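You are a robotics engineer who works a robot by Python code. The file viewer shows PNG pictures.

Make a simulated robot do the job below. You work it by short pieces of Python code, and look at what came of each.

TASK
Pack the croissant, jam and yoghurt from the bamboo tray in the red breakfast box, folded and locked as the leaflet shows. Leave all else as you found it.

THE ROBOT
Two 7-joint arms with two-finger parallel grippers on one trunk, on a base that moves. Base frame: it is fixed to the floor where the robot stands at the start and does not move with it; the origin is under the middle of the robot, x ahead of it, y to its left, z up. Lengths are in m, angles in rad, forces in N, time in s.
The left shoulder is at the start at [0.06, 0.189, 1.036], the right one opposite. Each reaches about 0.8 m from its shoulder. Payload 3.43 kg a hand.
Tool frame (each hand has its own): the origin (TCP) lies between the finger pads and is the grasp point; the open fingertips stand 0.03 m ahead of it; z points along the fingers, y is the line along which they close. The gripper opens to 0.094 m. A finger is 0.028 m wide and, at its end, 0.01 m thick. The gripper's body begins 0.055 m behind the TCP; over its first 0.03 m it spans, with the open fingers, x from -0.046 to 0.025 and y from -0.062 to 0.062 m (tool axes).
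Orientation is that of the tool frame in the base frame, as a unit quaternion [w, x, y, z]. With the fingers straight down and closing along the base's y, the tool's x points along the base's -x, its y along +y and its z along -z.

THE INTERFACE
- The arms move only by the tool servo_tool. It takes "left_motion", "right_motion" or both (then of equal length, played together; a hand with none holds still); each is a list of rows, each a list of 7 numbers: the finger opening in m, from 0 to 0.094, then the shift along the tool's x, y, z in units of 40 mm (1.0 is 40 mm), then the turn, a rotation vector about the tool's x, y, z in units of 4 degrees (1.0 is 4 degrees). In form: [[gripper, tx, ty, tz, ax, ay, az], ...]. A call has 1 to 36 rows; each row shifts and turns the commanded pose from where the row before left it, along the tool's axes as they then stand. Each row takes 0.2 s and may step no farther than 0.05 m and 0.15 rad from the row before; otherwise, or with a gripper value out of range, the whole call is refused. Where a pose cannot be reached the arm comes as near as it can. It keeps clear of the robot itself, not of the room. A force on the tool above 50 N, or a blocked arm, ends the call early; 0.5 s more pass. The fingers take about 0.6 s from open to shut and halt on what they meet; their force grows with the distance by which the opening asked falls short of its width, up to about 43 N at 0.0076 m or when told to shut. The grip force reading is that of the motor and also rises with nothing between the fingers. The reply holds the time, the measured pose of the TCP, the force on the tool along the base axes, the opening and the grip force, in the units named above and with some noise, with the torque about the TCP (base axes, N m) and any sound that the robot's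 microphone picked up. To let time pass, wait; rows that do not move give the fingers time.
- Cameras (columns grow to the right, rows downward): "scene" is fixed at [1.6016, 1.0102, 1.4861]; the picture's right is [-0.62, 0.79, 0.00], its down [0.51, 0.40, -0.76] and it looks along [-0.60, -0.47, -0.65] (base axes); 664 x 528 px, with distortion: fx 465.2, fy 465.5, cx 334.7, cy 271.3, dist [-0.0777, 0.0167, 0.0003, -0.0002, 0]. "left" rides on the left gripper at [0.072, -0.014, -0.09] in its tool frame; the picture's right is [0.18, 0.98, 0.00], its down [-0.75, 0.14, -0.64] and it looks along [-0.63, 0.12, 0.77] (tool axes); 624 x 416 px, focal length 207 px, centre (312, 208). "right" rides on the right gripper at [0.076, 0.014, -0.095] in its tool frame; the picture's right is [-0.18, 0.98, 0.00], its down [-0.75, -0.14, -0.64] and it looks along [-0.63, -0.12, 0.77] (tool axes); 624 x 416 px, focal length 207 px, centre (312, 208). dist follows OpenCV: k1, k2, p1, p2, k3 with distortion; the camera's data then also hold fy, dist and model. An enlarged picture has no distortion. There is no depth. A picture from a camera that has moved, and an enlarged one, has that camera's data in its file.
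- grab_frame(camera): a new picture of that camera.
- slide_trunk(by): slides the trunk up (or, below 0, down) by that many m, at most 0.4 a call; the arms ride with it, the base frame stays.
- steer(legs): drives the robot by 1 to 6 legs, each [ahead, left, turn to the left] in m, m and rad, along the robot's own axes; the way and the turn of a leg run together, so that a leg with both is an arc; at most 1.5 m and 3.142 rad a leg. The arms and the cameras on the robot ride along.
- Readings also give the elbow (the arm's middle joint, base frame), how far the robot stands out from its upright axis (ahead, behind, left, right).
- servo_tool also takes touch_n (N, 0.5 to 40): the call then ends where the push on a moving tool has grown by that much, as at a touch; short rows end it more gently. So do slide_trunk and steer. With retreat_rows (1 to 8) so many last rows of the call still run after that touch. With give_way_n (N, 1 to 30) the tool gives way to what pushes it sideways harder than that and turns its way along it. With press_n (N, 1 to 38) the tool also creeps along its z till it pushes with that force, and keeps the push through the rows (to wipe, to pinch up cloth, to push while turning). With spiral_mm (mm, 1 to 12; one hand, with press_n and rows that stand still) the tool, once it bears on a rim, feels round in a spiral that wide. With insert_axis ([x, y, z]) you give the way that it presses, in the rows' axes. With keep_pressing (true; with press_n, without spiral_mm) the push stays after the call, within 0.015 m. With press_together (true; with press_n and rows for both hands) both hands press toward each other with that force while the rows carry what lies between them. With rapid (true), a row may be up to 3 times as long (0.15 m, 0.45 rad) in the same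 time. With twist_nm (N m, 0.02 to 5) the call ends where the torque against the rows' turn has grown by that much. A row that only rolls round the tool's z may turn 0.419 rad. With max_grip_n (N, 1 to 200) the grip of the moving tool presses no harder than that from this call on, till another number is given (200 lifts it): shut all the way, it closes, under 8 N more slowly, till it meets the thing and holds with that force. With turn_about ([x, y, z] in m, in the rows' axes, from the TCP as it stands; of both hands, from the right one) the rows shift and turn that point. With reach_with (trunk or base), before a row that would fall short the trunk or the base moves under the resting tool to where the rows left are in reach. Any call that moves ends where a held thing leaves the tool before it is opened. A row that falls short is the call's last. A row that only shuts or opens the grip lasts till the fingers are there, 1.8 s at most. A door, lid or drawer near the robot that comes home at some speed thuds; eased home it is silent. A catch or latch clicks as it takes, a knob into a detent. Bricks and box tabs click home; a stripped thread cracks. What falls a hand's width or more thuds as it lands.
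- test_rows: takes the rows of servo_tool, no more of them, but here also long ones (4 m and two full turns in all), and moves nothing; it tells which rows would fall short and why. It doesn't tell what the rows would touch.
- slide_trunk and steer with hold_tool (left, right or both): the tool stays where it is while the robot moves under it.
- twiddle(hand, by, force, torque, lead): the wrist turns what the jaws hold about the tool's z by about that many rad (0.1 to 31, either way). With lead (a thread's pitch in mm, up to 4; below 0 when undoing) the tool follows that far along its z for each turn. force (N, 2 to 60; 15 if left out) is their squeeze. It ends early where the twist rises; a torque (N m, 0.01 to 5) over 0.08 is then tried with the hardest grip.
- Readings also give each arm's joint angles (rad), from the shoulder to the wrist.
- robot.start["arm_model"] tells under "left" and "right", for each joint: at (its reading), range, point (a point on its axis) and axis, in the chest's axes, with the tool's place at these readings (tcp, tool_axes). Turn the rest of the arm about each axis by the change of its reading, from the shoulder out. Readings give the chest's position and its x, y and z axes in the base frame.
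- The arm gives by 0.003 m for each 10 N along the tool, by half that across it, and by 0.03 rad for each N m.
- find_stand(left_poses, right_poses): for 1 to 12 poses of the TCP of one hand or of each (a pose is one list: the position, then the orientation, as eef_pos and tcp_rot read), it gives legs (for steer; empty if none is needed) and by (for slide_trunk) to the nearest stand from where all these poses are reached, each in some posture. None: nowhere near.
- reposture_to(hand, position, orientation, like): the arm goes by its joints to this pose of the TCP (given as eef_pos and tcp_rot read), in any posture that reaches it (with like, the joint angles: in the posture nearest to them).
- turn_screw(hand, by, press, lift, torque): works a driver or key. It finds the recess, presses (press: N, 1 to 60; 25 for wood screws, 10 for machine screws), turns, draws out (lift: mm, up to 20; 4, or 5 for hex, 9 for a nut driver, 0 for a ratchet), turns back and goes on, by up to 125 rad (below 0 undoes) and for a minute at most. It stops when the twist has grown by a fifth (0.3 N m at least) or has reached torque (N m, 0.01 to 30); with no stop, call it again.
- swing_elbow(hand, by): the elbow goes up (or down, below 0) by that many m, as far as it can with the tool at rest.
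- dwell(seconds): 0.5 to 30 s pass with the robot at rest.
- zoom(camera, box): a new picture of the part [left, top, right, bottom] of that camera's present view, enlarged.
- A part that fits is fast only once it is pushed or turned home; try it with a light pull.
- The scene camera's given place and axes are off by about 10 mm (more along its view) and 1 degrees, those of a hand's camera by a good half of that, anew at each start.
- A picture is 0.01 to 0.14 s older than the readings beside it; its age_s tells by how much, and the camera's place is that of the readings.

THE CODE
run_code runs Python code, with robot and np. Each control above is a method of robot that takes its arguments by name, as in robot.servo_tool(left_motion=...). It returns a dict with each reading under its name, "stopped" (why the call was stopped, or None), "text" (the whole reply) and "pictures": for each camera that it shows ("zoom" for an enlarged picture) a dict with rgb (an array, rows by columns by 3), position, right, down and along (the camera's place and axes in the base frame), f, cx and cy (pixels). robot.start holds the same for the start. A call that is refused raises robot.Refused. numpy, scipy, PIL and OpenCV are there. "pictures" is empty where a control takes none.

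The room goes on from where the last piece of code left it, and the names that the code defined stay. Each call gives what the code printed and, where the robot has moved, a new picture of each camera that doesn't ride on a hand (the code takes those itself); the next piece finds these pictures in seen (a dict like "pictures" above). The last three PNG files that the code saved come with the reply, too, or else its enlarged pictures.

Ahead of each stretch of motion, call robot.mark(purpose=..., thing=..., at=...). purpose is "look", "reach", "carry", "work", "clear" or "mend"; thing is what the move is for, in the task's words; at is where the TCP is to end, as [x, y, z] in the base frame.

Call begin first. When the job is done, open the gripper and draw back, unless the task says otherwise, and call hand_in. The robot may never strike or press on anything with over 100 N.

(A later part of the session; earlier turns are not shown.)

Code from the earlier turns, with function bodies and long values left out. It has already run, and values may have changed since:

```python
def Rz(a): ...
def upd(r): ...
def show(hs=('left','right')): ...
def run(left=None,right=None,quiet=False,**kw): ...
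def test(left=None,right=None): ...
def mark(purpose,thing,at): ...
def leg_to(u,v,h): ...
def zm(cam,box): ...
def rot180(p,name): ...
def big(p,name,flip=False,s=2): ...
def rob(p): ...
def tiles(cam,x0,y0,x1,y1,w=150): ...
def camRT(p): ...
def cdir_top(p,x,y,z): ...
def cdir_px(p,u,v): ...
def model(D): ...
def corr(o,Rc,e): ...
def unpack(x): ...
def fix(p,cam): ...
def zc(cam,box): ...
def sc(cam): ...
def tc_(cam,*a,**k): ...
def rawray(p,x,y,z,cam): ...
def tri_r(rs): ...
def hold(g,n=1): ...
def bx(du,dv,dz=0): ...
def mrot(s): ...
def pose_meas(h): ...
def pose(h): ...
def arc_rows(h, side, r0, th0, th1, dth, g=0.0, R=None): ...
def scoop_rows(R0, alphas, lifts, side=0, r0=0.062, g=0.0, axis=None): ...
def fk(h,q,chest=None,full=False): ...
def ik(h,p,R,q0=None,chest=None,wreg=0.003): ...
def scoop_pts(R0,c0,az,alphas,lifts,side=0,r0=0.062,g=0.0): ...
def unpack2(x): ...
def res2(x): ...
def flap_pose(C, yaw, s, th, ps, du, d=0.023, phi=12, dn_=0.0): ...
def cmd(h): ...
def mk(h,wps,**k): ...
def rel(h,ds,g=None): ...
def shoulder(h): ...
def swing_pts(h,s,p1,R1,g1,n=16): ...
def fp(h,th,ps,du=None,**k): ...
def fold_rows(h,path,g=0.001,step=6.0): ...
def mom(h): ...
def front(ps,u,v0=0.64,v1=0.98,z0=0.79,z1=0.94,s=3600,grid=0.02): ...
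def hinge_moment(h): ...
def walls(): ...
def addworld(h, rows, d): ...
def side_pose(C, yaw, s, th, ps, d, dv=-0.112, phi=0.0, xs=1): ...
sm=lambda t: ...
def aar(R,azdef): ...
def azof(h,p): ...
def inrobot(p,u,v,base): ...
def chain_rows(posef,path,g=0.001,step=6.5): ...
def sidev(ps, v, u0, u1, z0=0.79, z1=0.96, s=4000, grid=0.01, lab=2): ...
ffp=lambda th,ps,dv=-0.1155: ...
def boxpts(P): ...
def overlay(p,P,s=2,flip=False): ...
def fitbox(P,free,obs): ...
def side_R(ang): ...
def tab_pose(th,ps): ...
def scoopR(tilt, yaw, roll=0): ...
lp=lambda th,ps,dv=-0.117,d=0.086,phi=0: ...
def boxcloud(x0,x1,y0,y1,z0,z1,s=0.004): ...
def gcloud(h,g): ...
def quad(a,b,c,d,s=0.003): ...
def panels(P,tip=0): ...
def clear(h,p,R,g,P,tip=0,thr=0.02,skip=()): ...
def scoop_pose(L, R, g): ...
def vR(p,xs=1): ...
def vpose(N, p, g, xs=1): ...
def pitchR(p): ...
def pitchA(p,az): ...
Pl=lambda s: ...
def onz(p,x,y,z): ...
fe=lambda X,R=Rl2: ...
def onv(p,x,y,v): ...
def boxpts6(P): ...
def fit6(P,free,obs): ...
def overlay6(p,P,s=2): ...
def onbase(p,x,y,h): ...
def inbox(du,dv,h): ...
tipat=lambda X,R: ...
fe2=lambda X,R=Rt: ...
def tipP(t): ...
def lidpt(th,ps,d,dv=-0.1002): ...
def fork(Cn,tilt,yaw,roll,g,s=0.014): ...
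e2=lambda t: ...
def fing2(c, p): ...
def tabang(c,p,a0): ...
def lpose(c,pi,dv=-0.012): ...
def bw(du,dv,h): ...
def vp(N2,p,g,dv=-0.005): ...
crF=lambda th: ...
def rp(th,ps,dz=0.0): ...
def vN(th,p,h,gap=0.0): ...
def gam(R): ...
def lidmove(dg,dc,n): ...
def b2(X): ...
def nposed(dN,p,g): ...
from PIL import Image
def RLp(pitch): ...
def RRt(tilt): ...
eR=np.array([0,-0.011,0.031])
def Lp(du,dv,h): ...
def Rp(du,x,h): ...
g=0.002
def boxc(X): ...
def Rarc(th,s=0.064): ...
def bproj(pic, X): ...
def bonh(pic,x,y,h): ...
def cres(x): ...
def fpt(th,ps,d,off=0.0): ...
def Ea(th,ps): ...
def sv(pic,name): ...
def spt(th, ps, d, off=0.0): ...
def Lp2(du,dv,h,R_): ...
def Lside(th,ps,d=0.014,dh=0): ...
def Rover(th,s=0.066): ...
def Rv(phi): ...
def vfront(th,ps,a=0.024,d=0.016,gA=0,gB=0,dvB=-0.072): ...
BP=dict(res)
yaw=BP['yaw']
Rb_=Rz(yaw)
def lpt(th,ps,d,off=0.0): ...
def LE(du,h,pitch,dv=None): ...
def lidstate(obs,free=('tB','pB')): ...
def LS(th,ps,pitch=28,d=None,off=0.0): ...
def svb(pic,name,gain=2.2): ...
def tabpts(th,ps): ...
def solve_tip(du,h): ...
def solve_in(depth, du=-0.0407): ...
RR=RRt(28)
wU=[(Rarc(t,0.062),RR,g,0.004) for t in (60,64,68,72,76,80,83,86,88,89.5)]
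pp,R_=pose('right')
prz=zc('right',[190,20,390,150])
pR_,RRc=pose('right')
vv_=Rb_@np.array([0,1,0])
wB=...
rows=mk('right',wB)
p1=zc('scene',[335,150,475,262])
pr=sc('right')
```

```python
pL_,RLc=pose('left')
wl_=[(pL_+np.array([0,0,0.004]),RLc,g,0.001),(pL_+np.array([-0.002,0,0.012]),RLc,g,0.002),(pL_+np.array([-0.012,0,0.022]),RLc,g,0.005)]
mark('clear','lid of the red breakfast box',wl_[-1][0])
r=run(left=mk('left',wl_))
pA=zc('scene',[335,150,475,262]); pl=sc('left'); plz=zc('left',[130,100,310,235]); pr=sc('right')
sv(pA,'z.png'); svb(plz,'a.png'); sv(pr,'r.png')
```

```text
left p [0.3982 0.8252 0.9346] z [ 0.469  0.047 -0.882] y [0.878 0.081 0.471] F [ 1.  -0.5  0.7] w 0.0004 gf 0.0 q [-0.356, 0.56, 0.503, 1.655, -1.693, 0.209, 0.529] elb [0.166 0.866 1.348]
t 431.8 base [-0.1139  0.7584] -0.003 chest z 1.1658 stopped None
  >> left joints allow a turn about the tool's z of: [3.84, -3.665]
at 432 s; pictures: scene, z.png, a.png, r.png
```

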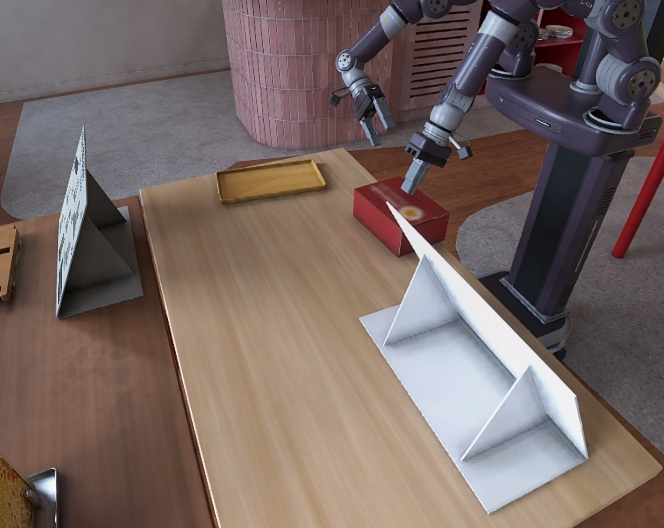

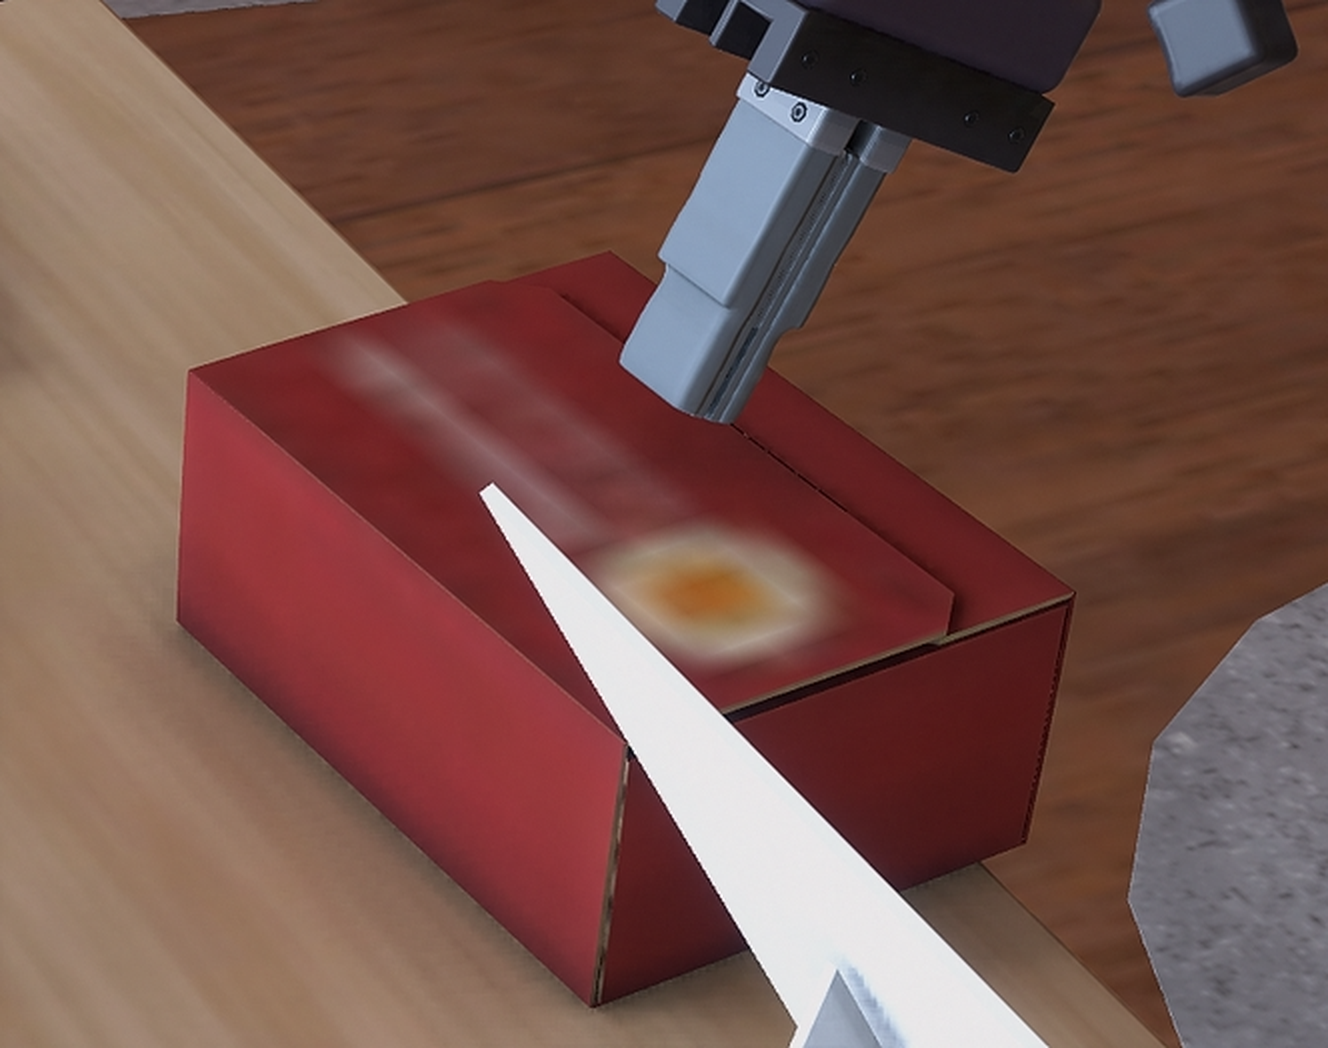

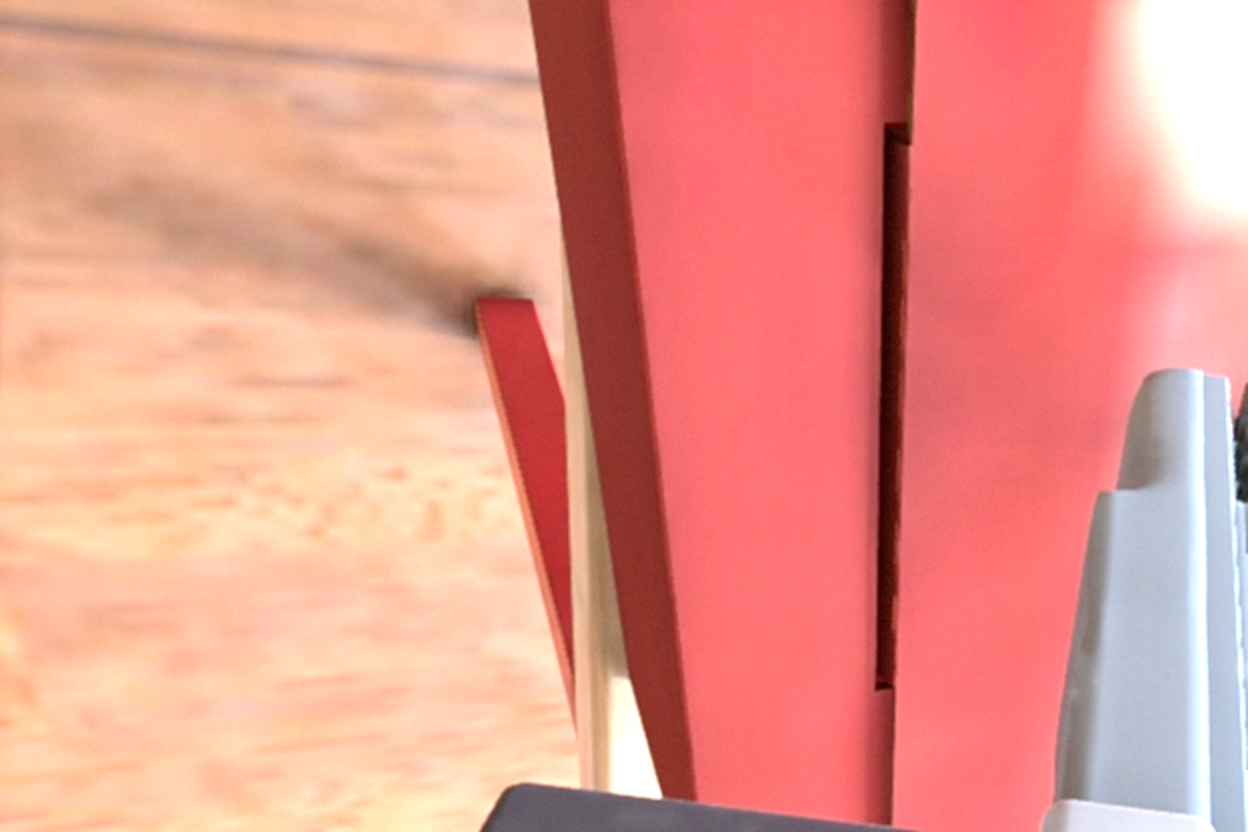

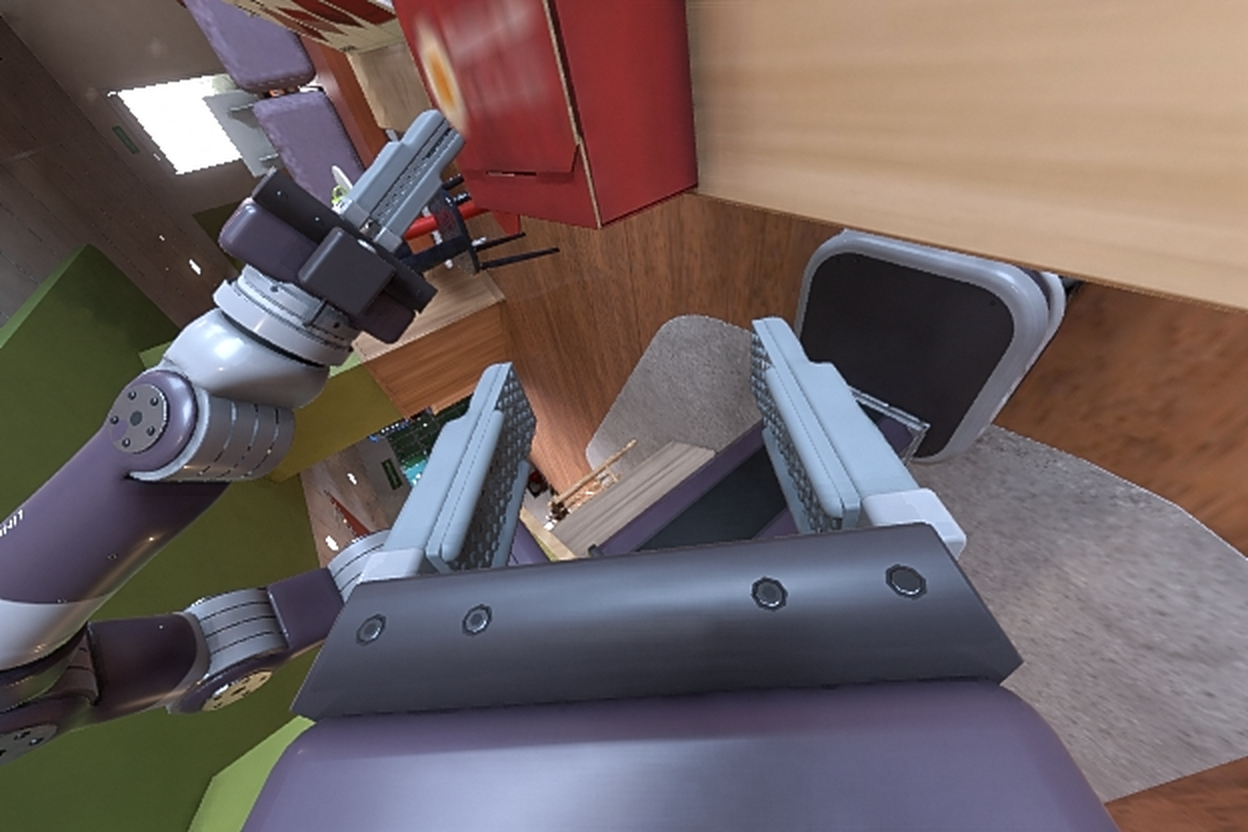

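```python
dvl=0.006
wP=[LE(-0.075,0.102,28)+(0.025,),LE(-0.103,0.082,28)+(0.02,),LE(-0.104,0.045,28)+(0.02,),LE(-0.098,0.020,28)+(0.012,)]
for pp_,R_,g_,_ in wP: print(pp_.round(3),clear('left',pp_,R_,g_,dict(BP,tR=90,pR=90),thr=0.02))
ps_=wP[-1][0]; R0y=Rz(-yaw)@RLp(28)
wQ=[(ps_+np.array([0.012,0,0]),RLp(28),g,0.004),(ps_+np.array([0.15,0,0]),R0y,g,0.009),(ps_+np.array([0.158,0,0]),R0y,g,0.004)]
print(clear('left',wQ[0][0],wQ[0][1],g,dict(BP,tR=90,pR=90,cu=BP['cu']+0.004),thr=0.03))
test(left=mk('left',wP+wQ))
mark('reach','front wall of the red breakfast box',ps_)
r=run(left=mk('left',wP),quiet=True)
mark('work','red breakfast box',wQ[-1][0])
r=run(left=mk('left',wQ),touch_n=8)
pA=zc('scene',[290,170,440,290]); pl=sc('left')
sv(pA,'z.png'); sv(pl,'l.png')
```

```text
[0.345 0.819 0.936] []
[0.317 0.816 0.916] []
[0.316 0.816 0.879] [('f+', 'front', 0.0157), ('f+', 'fflap', 0.0198)]
[0.322 0.817 0.854] [('f+', 'front', 0.0097)]
[('f+', 'front', 0.0021), ('f+', 'fflap', 0.0175), ('f+', 'tab', 0.0266), ('f-', 'front', 0.0124)]
every row is in reach
  >> left joints allow a turn about the tool's z of: [4.538, -2.618]
left p [0.4819 0.8169 0.8562] z [ 0.472 -0.001 -0.881] y [0.881 0.005 0.472] F [-0.6 -0.3 -0.6] w 0.0004 gf 0.1 q [-0.295, 1.115, 0.106, 1.436, -1.515, 0.136, 0.209] elb [0.232 0.863 1.258]
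t 441.3 base [-0.1139  0.7584] -0.003 chest z 1.1675 stopped None
  >> left joints allow a turn about the tool's z of: [3.316, -3.84]
at 441 s; pictures: scene, z.png, l.png
```

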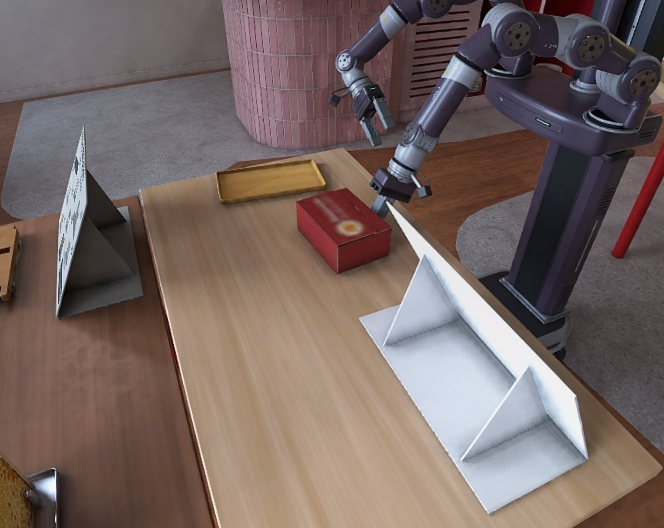

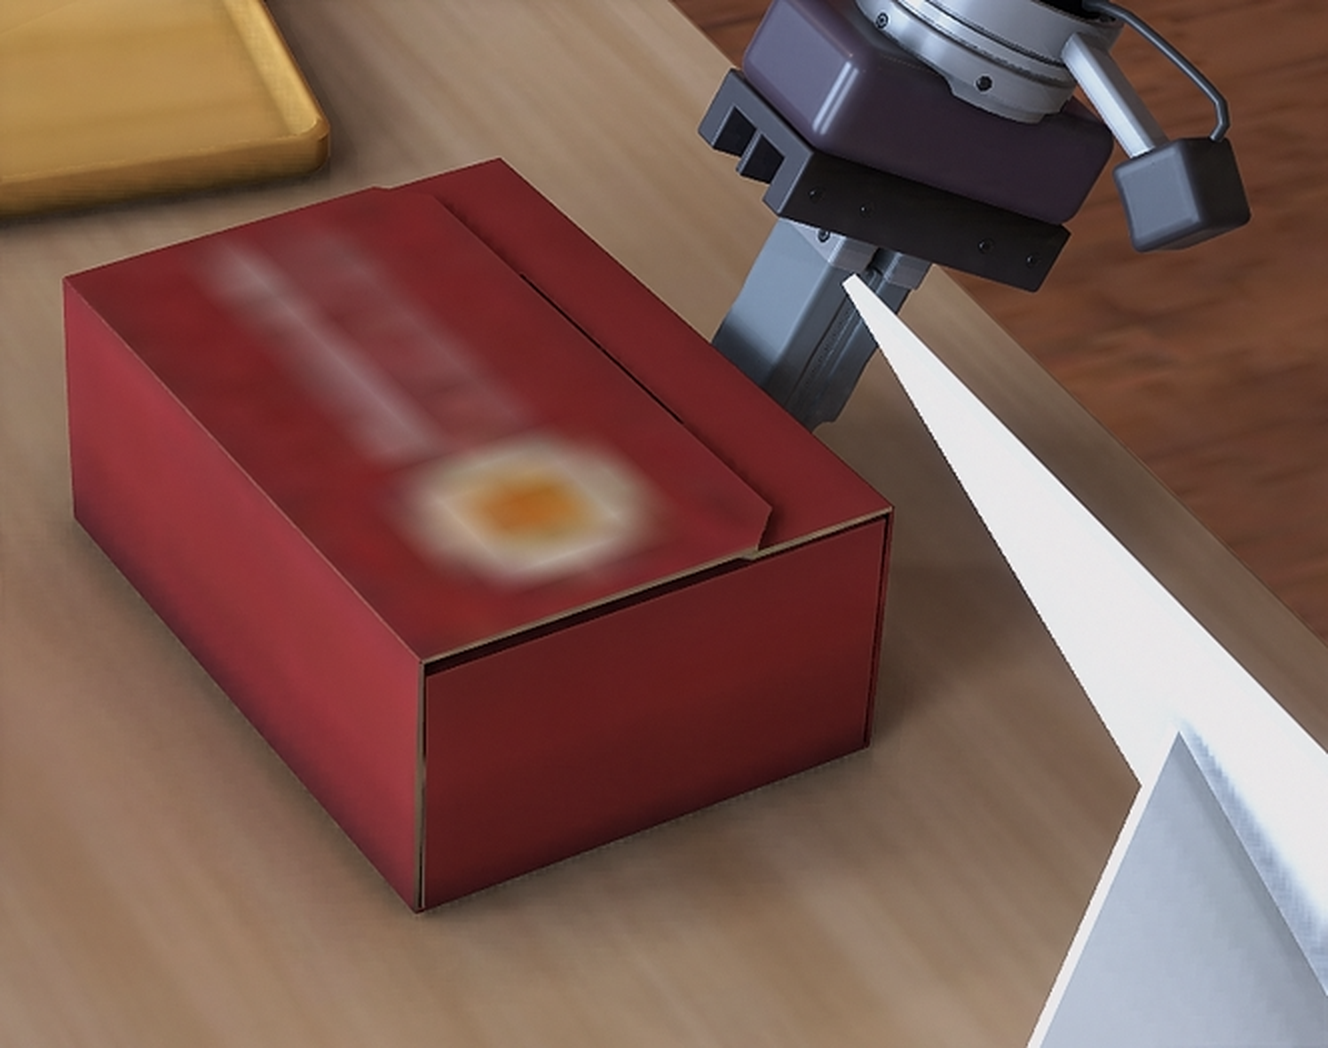

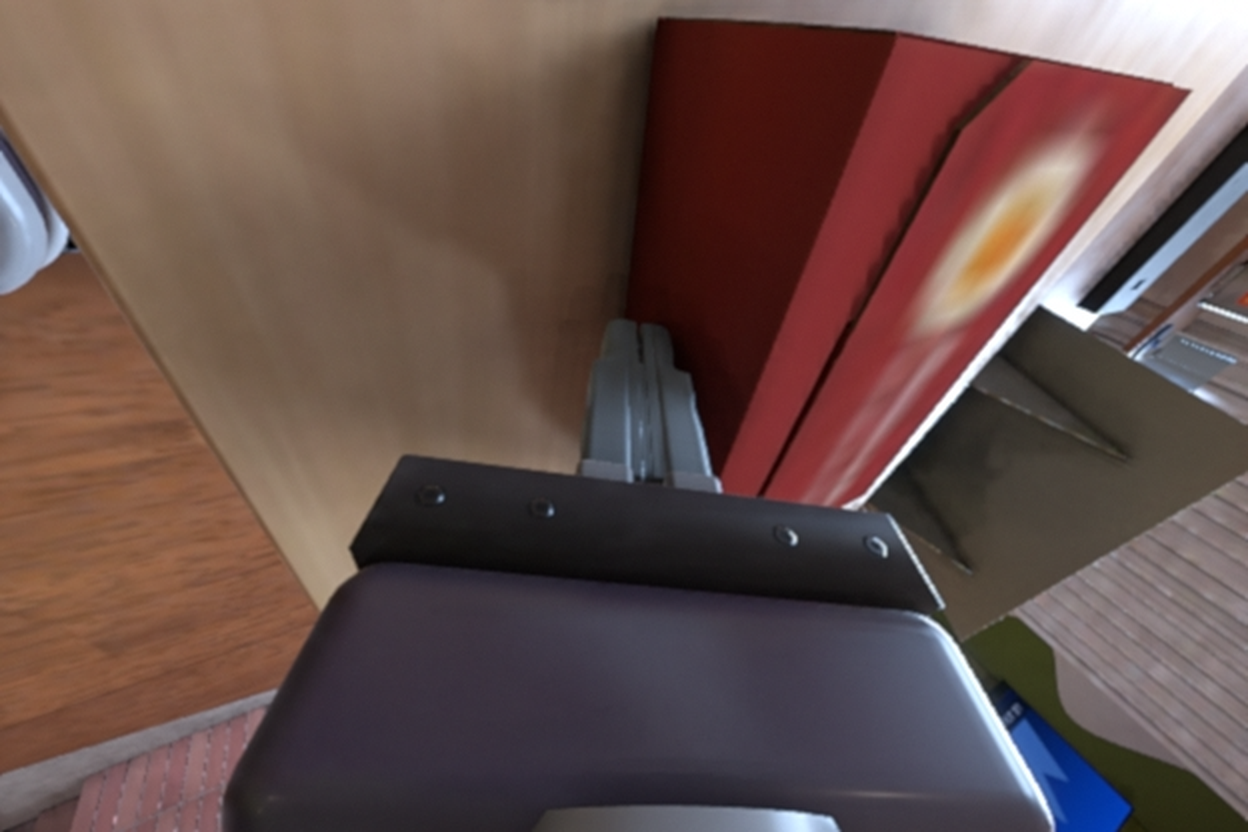

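```python
pL_,RLc=pose('left')
wE=[(pL_+np.array([-0.02,0,0.008]),RLc,g,0.012),(pL_+np.array([-0.06,0,0.05]),RLc,0.02,0.03),(np.array([0.35,0.85,0.99]),RLc,0.08,0.035)]
test(left=mk('left',wE))
mark('clear','red breakfast box',wE[-1][0])
r=run(left=mk('left',wE))
pB=zc('scene',[290,170,440,290])
r2=robot.dwell(seconds=25); upd(r2)
print([l for l in r2['text'].split('\n') if 'heard' in l], r2['t'])
pC=zc('scene',[290,170,440,290]); pl=sc('left'); pr=sc('right')
sv(pC,'z.png'); sv(pl,'l.png'); sv(pr,'r.png')
import cv2
a_=cv2.GaussianBlur(pB['rgb'].astype(np.float32),(0,0),1.2); b_=cv2.GaussianBlur(pC['rgb'].astype(np.float32),(0,0),1.2)
d_=np.abs(a_-b_).max(2)[70:470,20:460]; print('diff max/mean',d_.max(),d_.mean())
obs=[(pC,2,{'lidcR':(64,279),'lidcL':(421,660),'BR':(76,519),'BL':(419,910),'FL':(868,746),'ffcL':(892,508),'ffcR':(500,158),'crBL':(428,678),'crFL':(886,517),'lid2L':(772,507),'lid1L':(759,550),'lid2R':(432,194)})]
res=fitbox(dict(BP,cu=0.575,yaw=0,tR=90,pR=90),['cu','cv','yaw','tF','tL','tB','pB'],obs)
```

```text
every row is in reach
left p [0.3473 0.8487 0.9904] z [ 0.478  0.001 -0.879] y [0.879 0.002 0.478] F [-0.2 -0.5  0.3] w 0.0802 gf 0.1 q [-0.319, 0.206, 0.661, 1.833, -1.796, 0.154, 0.515] elb [0.106 0.895 1.402]
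t 443.4 base [-0.1139  0.7584] -0.003 chest z 1.1674 stopped None
  >> left joints allow a turn about the tool's z of: [4.014, -3.84]
[] 468.4
diff max/mean 6.5422363 0.8162163
{'cu': 0.5781, 'cv': 0.8196, 'yaw': 6.1174, 'tL': 89.7111, 'pL': 91.3254, 'tR': 90, 'pR': 90, 'tF': 89.1665, 'pF': 90.3628, 'tB': 89.9388, 'pB': 89.9391, 'xB': 70.5} rms mm 0.37
at 468 s; pictures: scene, z.png, l.png, r.png
```

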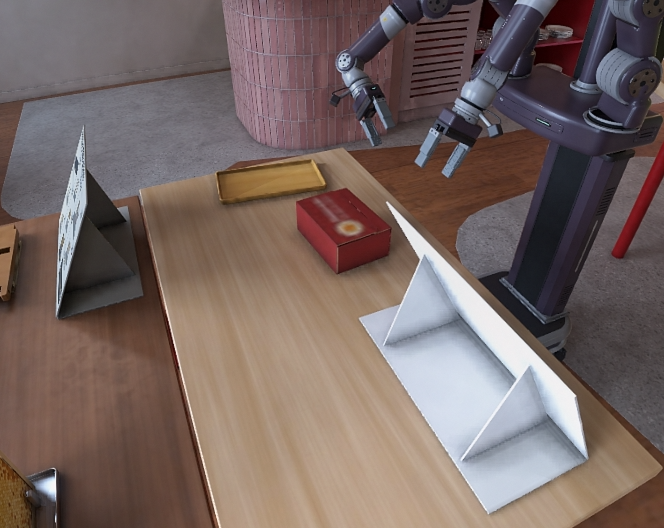

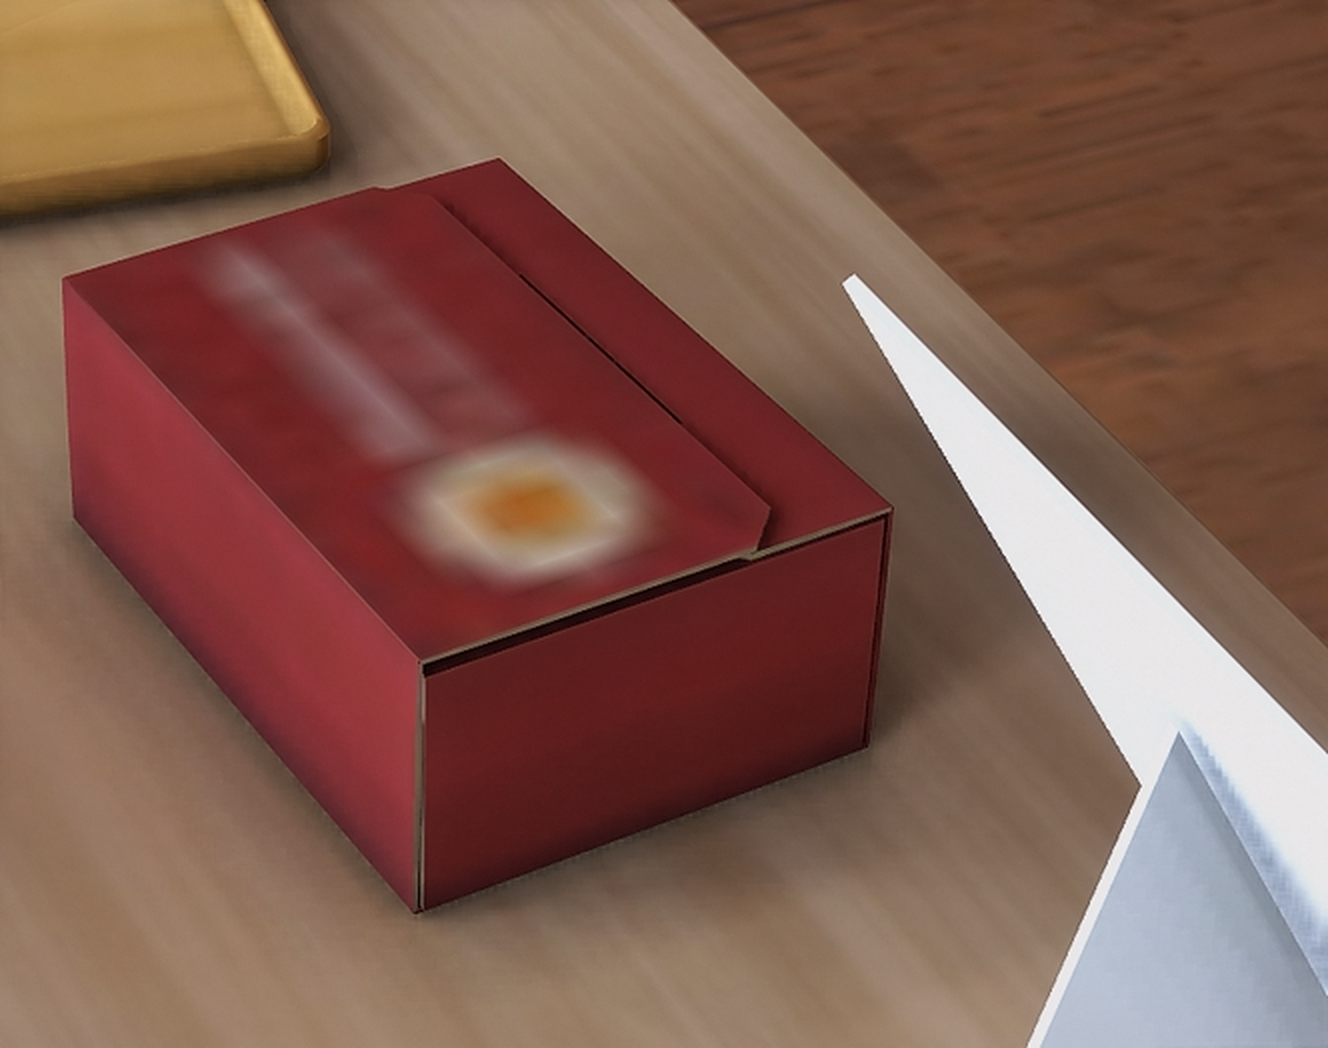

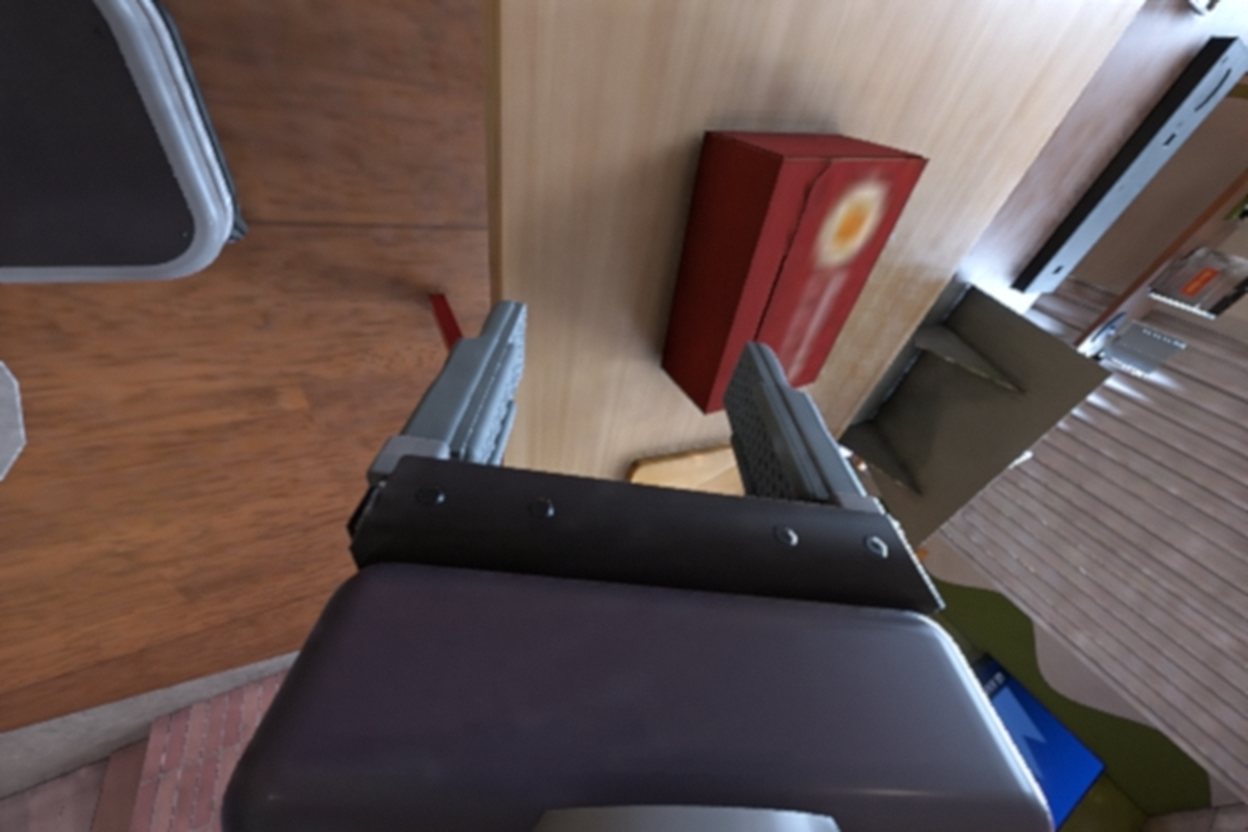

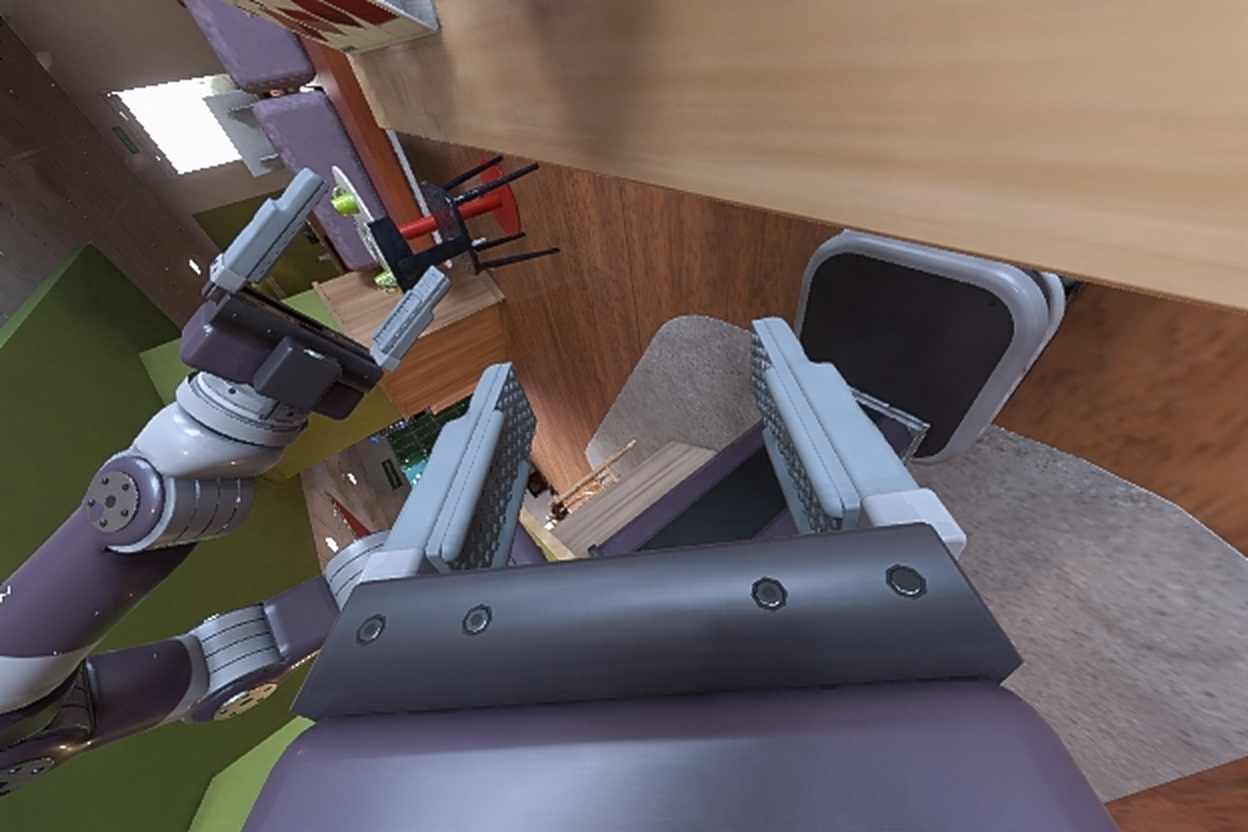

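```python
s0=robot.start['pictures']['scene']['rgb']; s1=sc('scene')['rgb']
df=np.clip(np.abs(cv2.GaussianBlur(s0.astype(np.float32),(0,0),1)-cv2.GaussianBlur(s1.astype(np.float32),(0,0),1))*4,0,255).astype(np.uint8)
Image.fromarray(np.hstack([s0,s1])).save('a.png'); Image.fromarray(df).resize((1328,1056)).save('b.png')
```

```text
at 468 s; pictures: a.png, b.png
```

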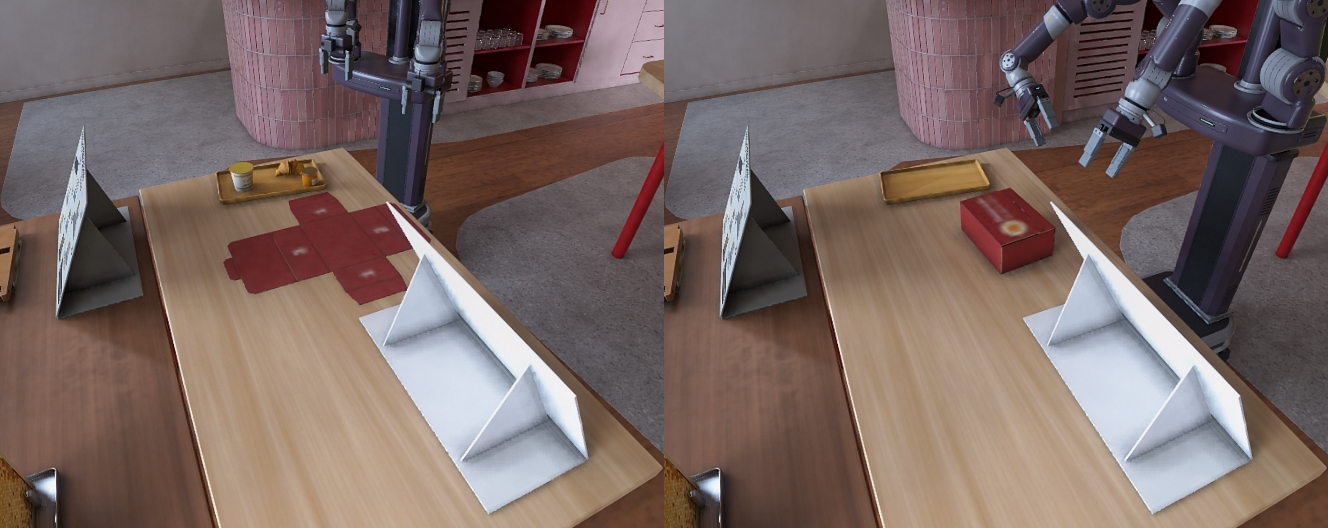

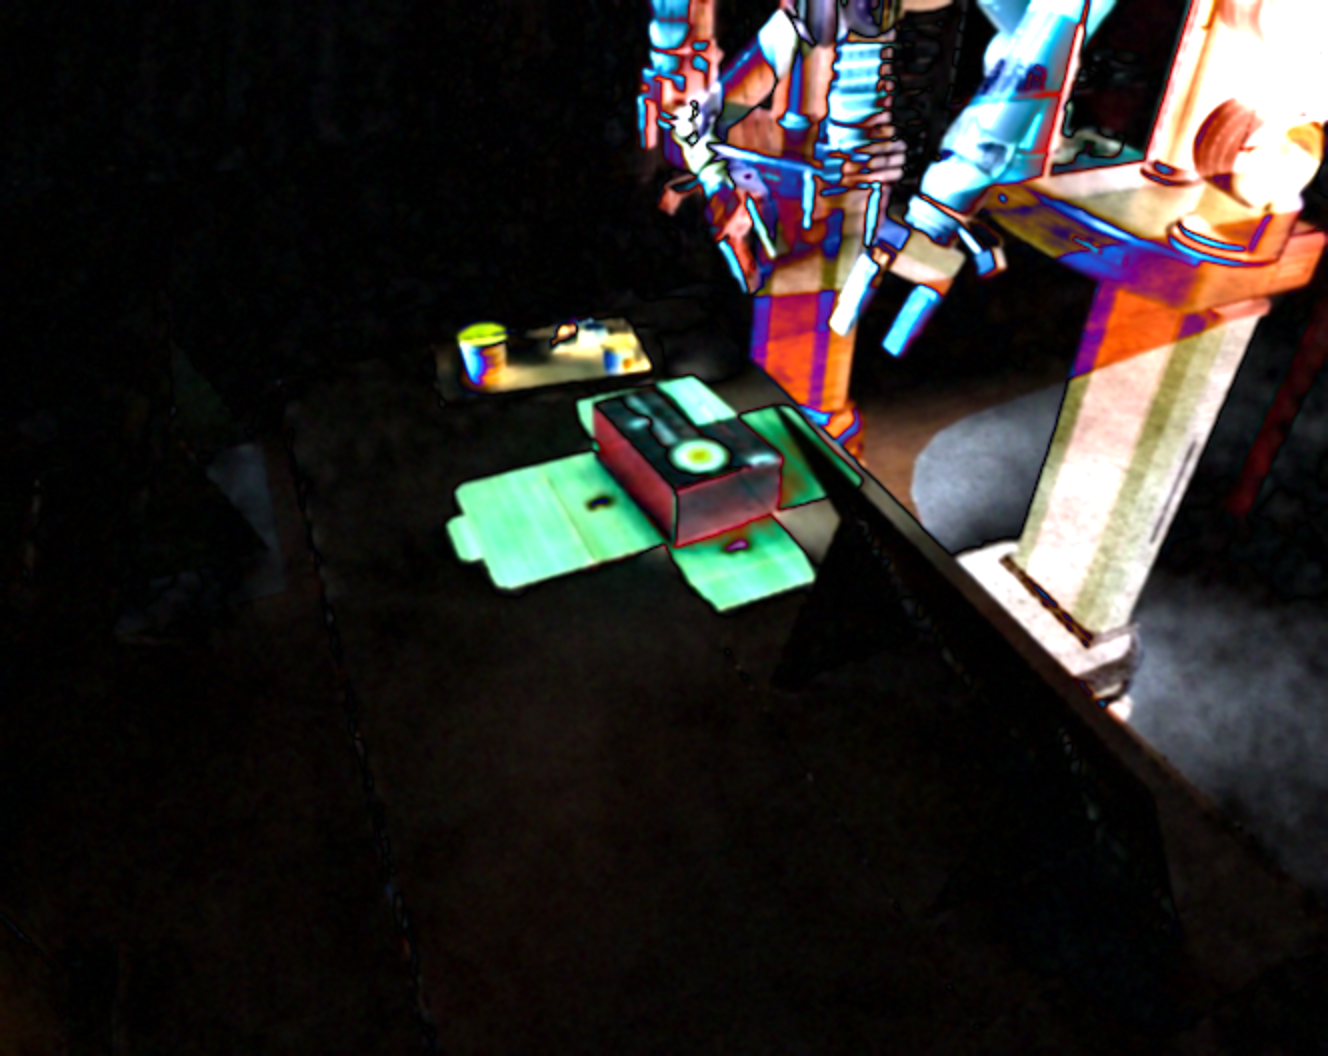

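Request:
hand_in()

```text
Handed in.
```

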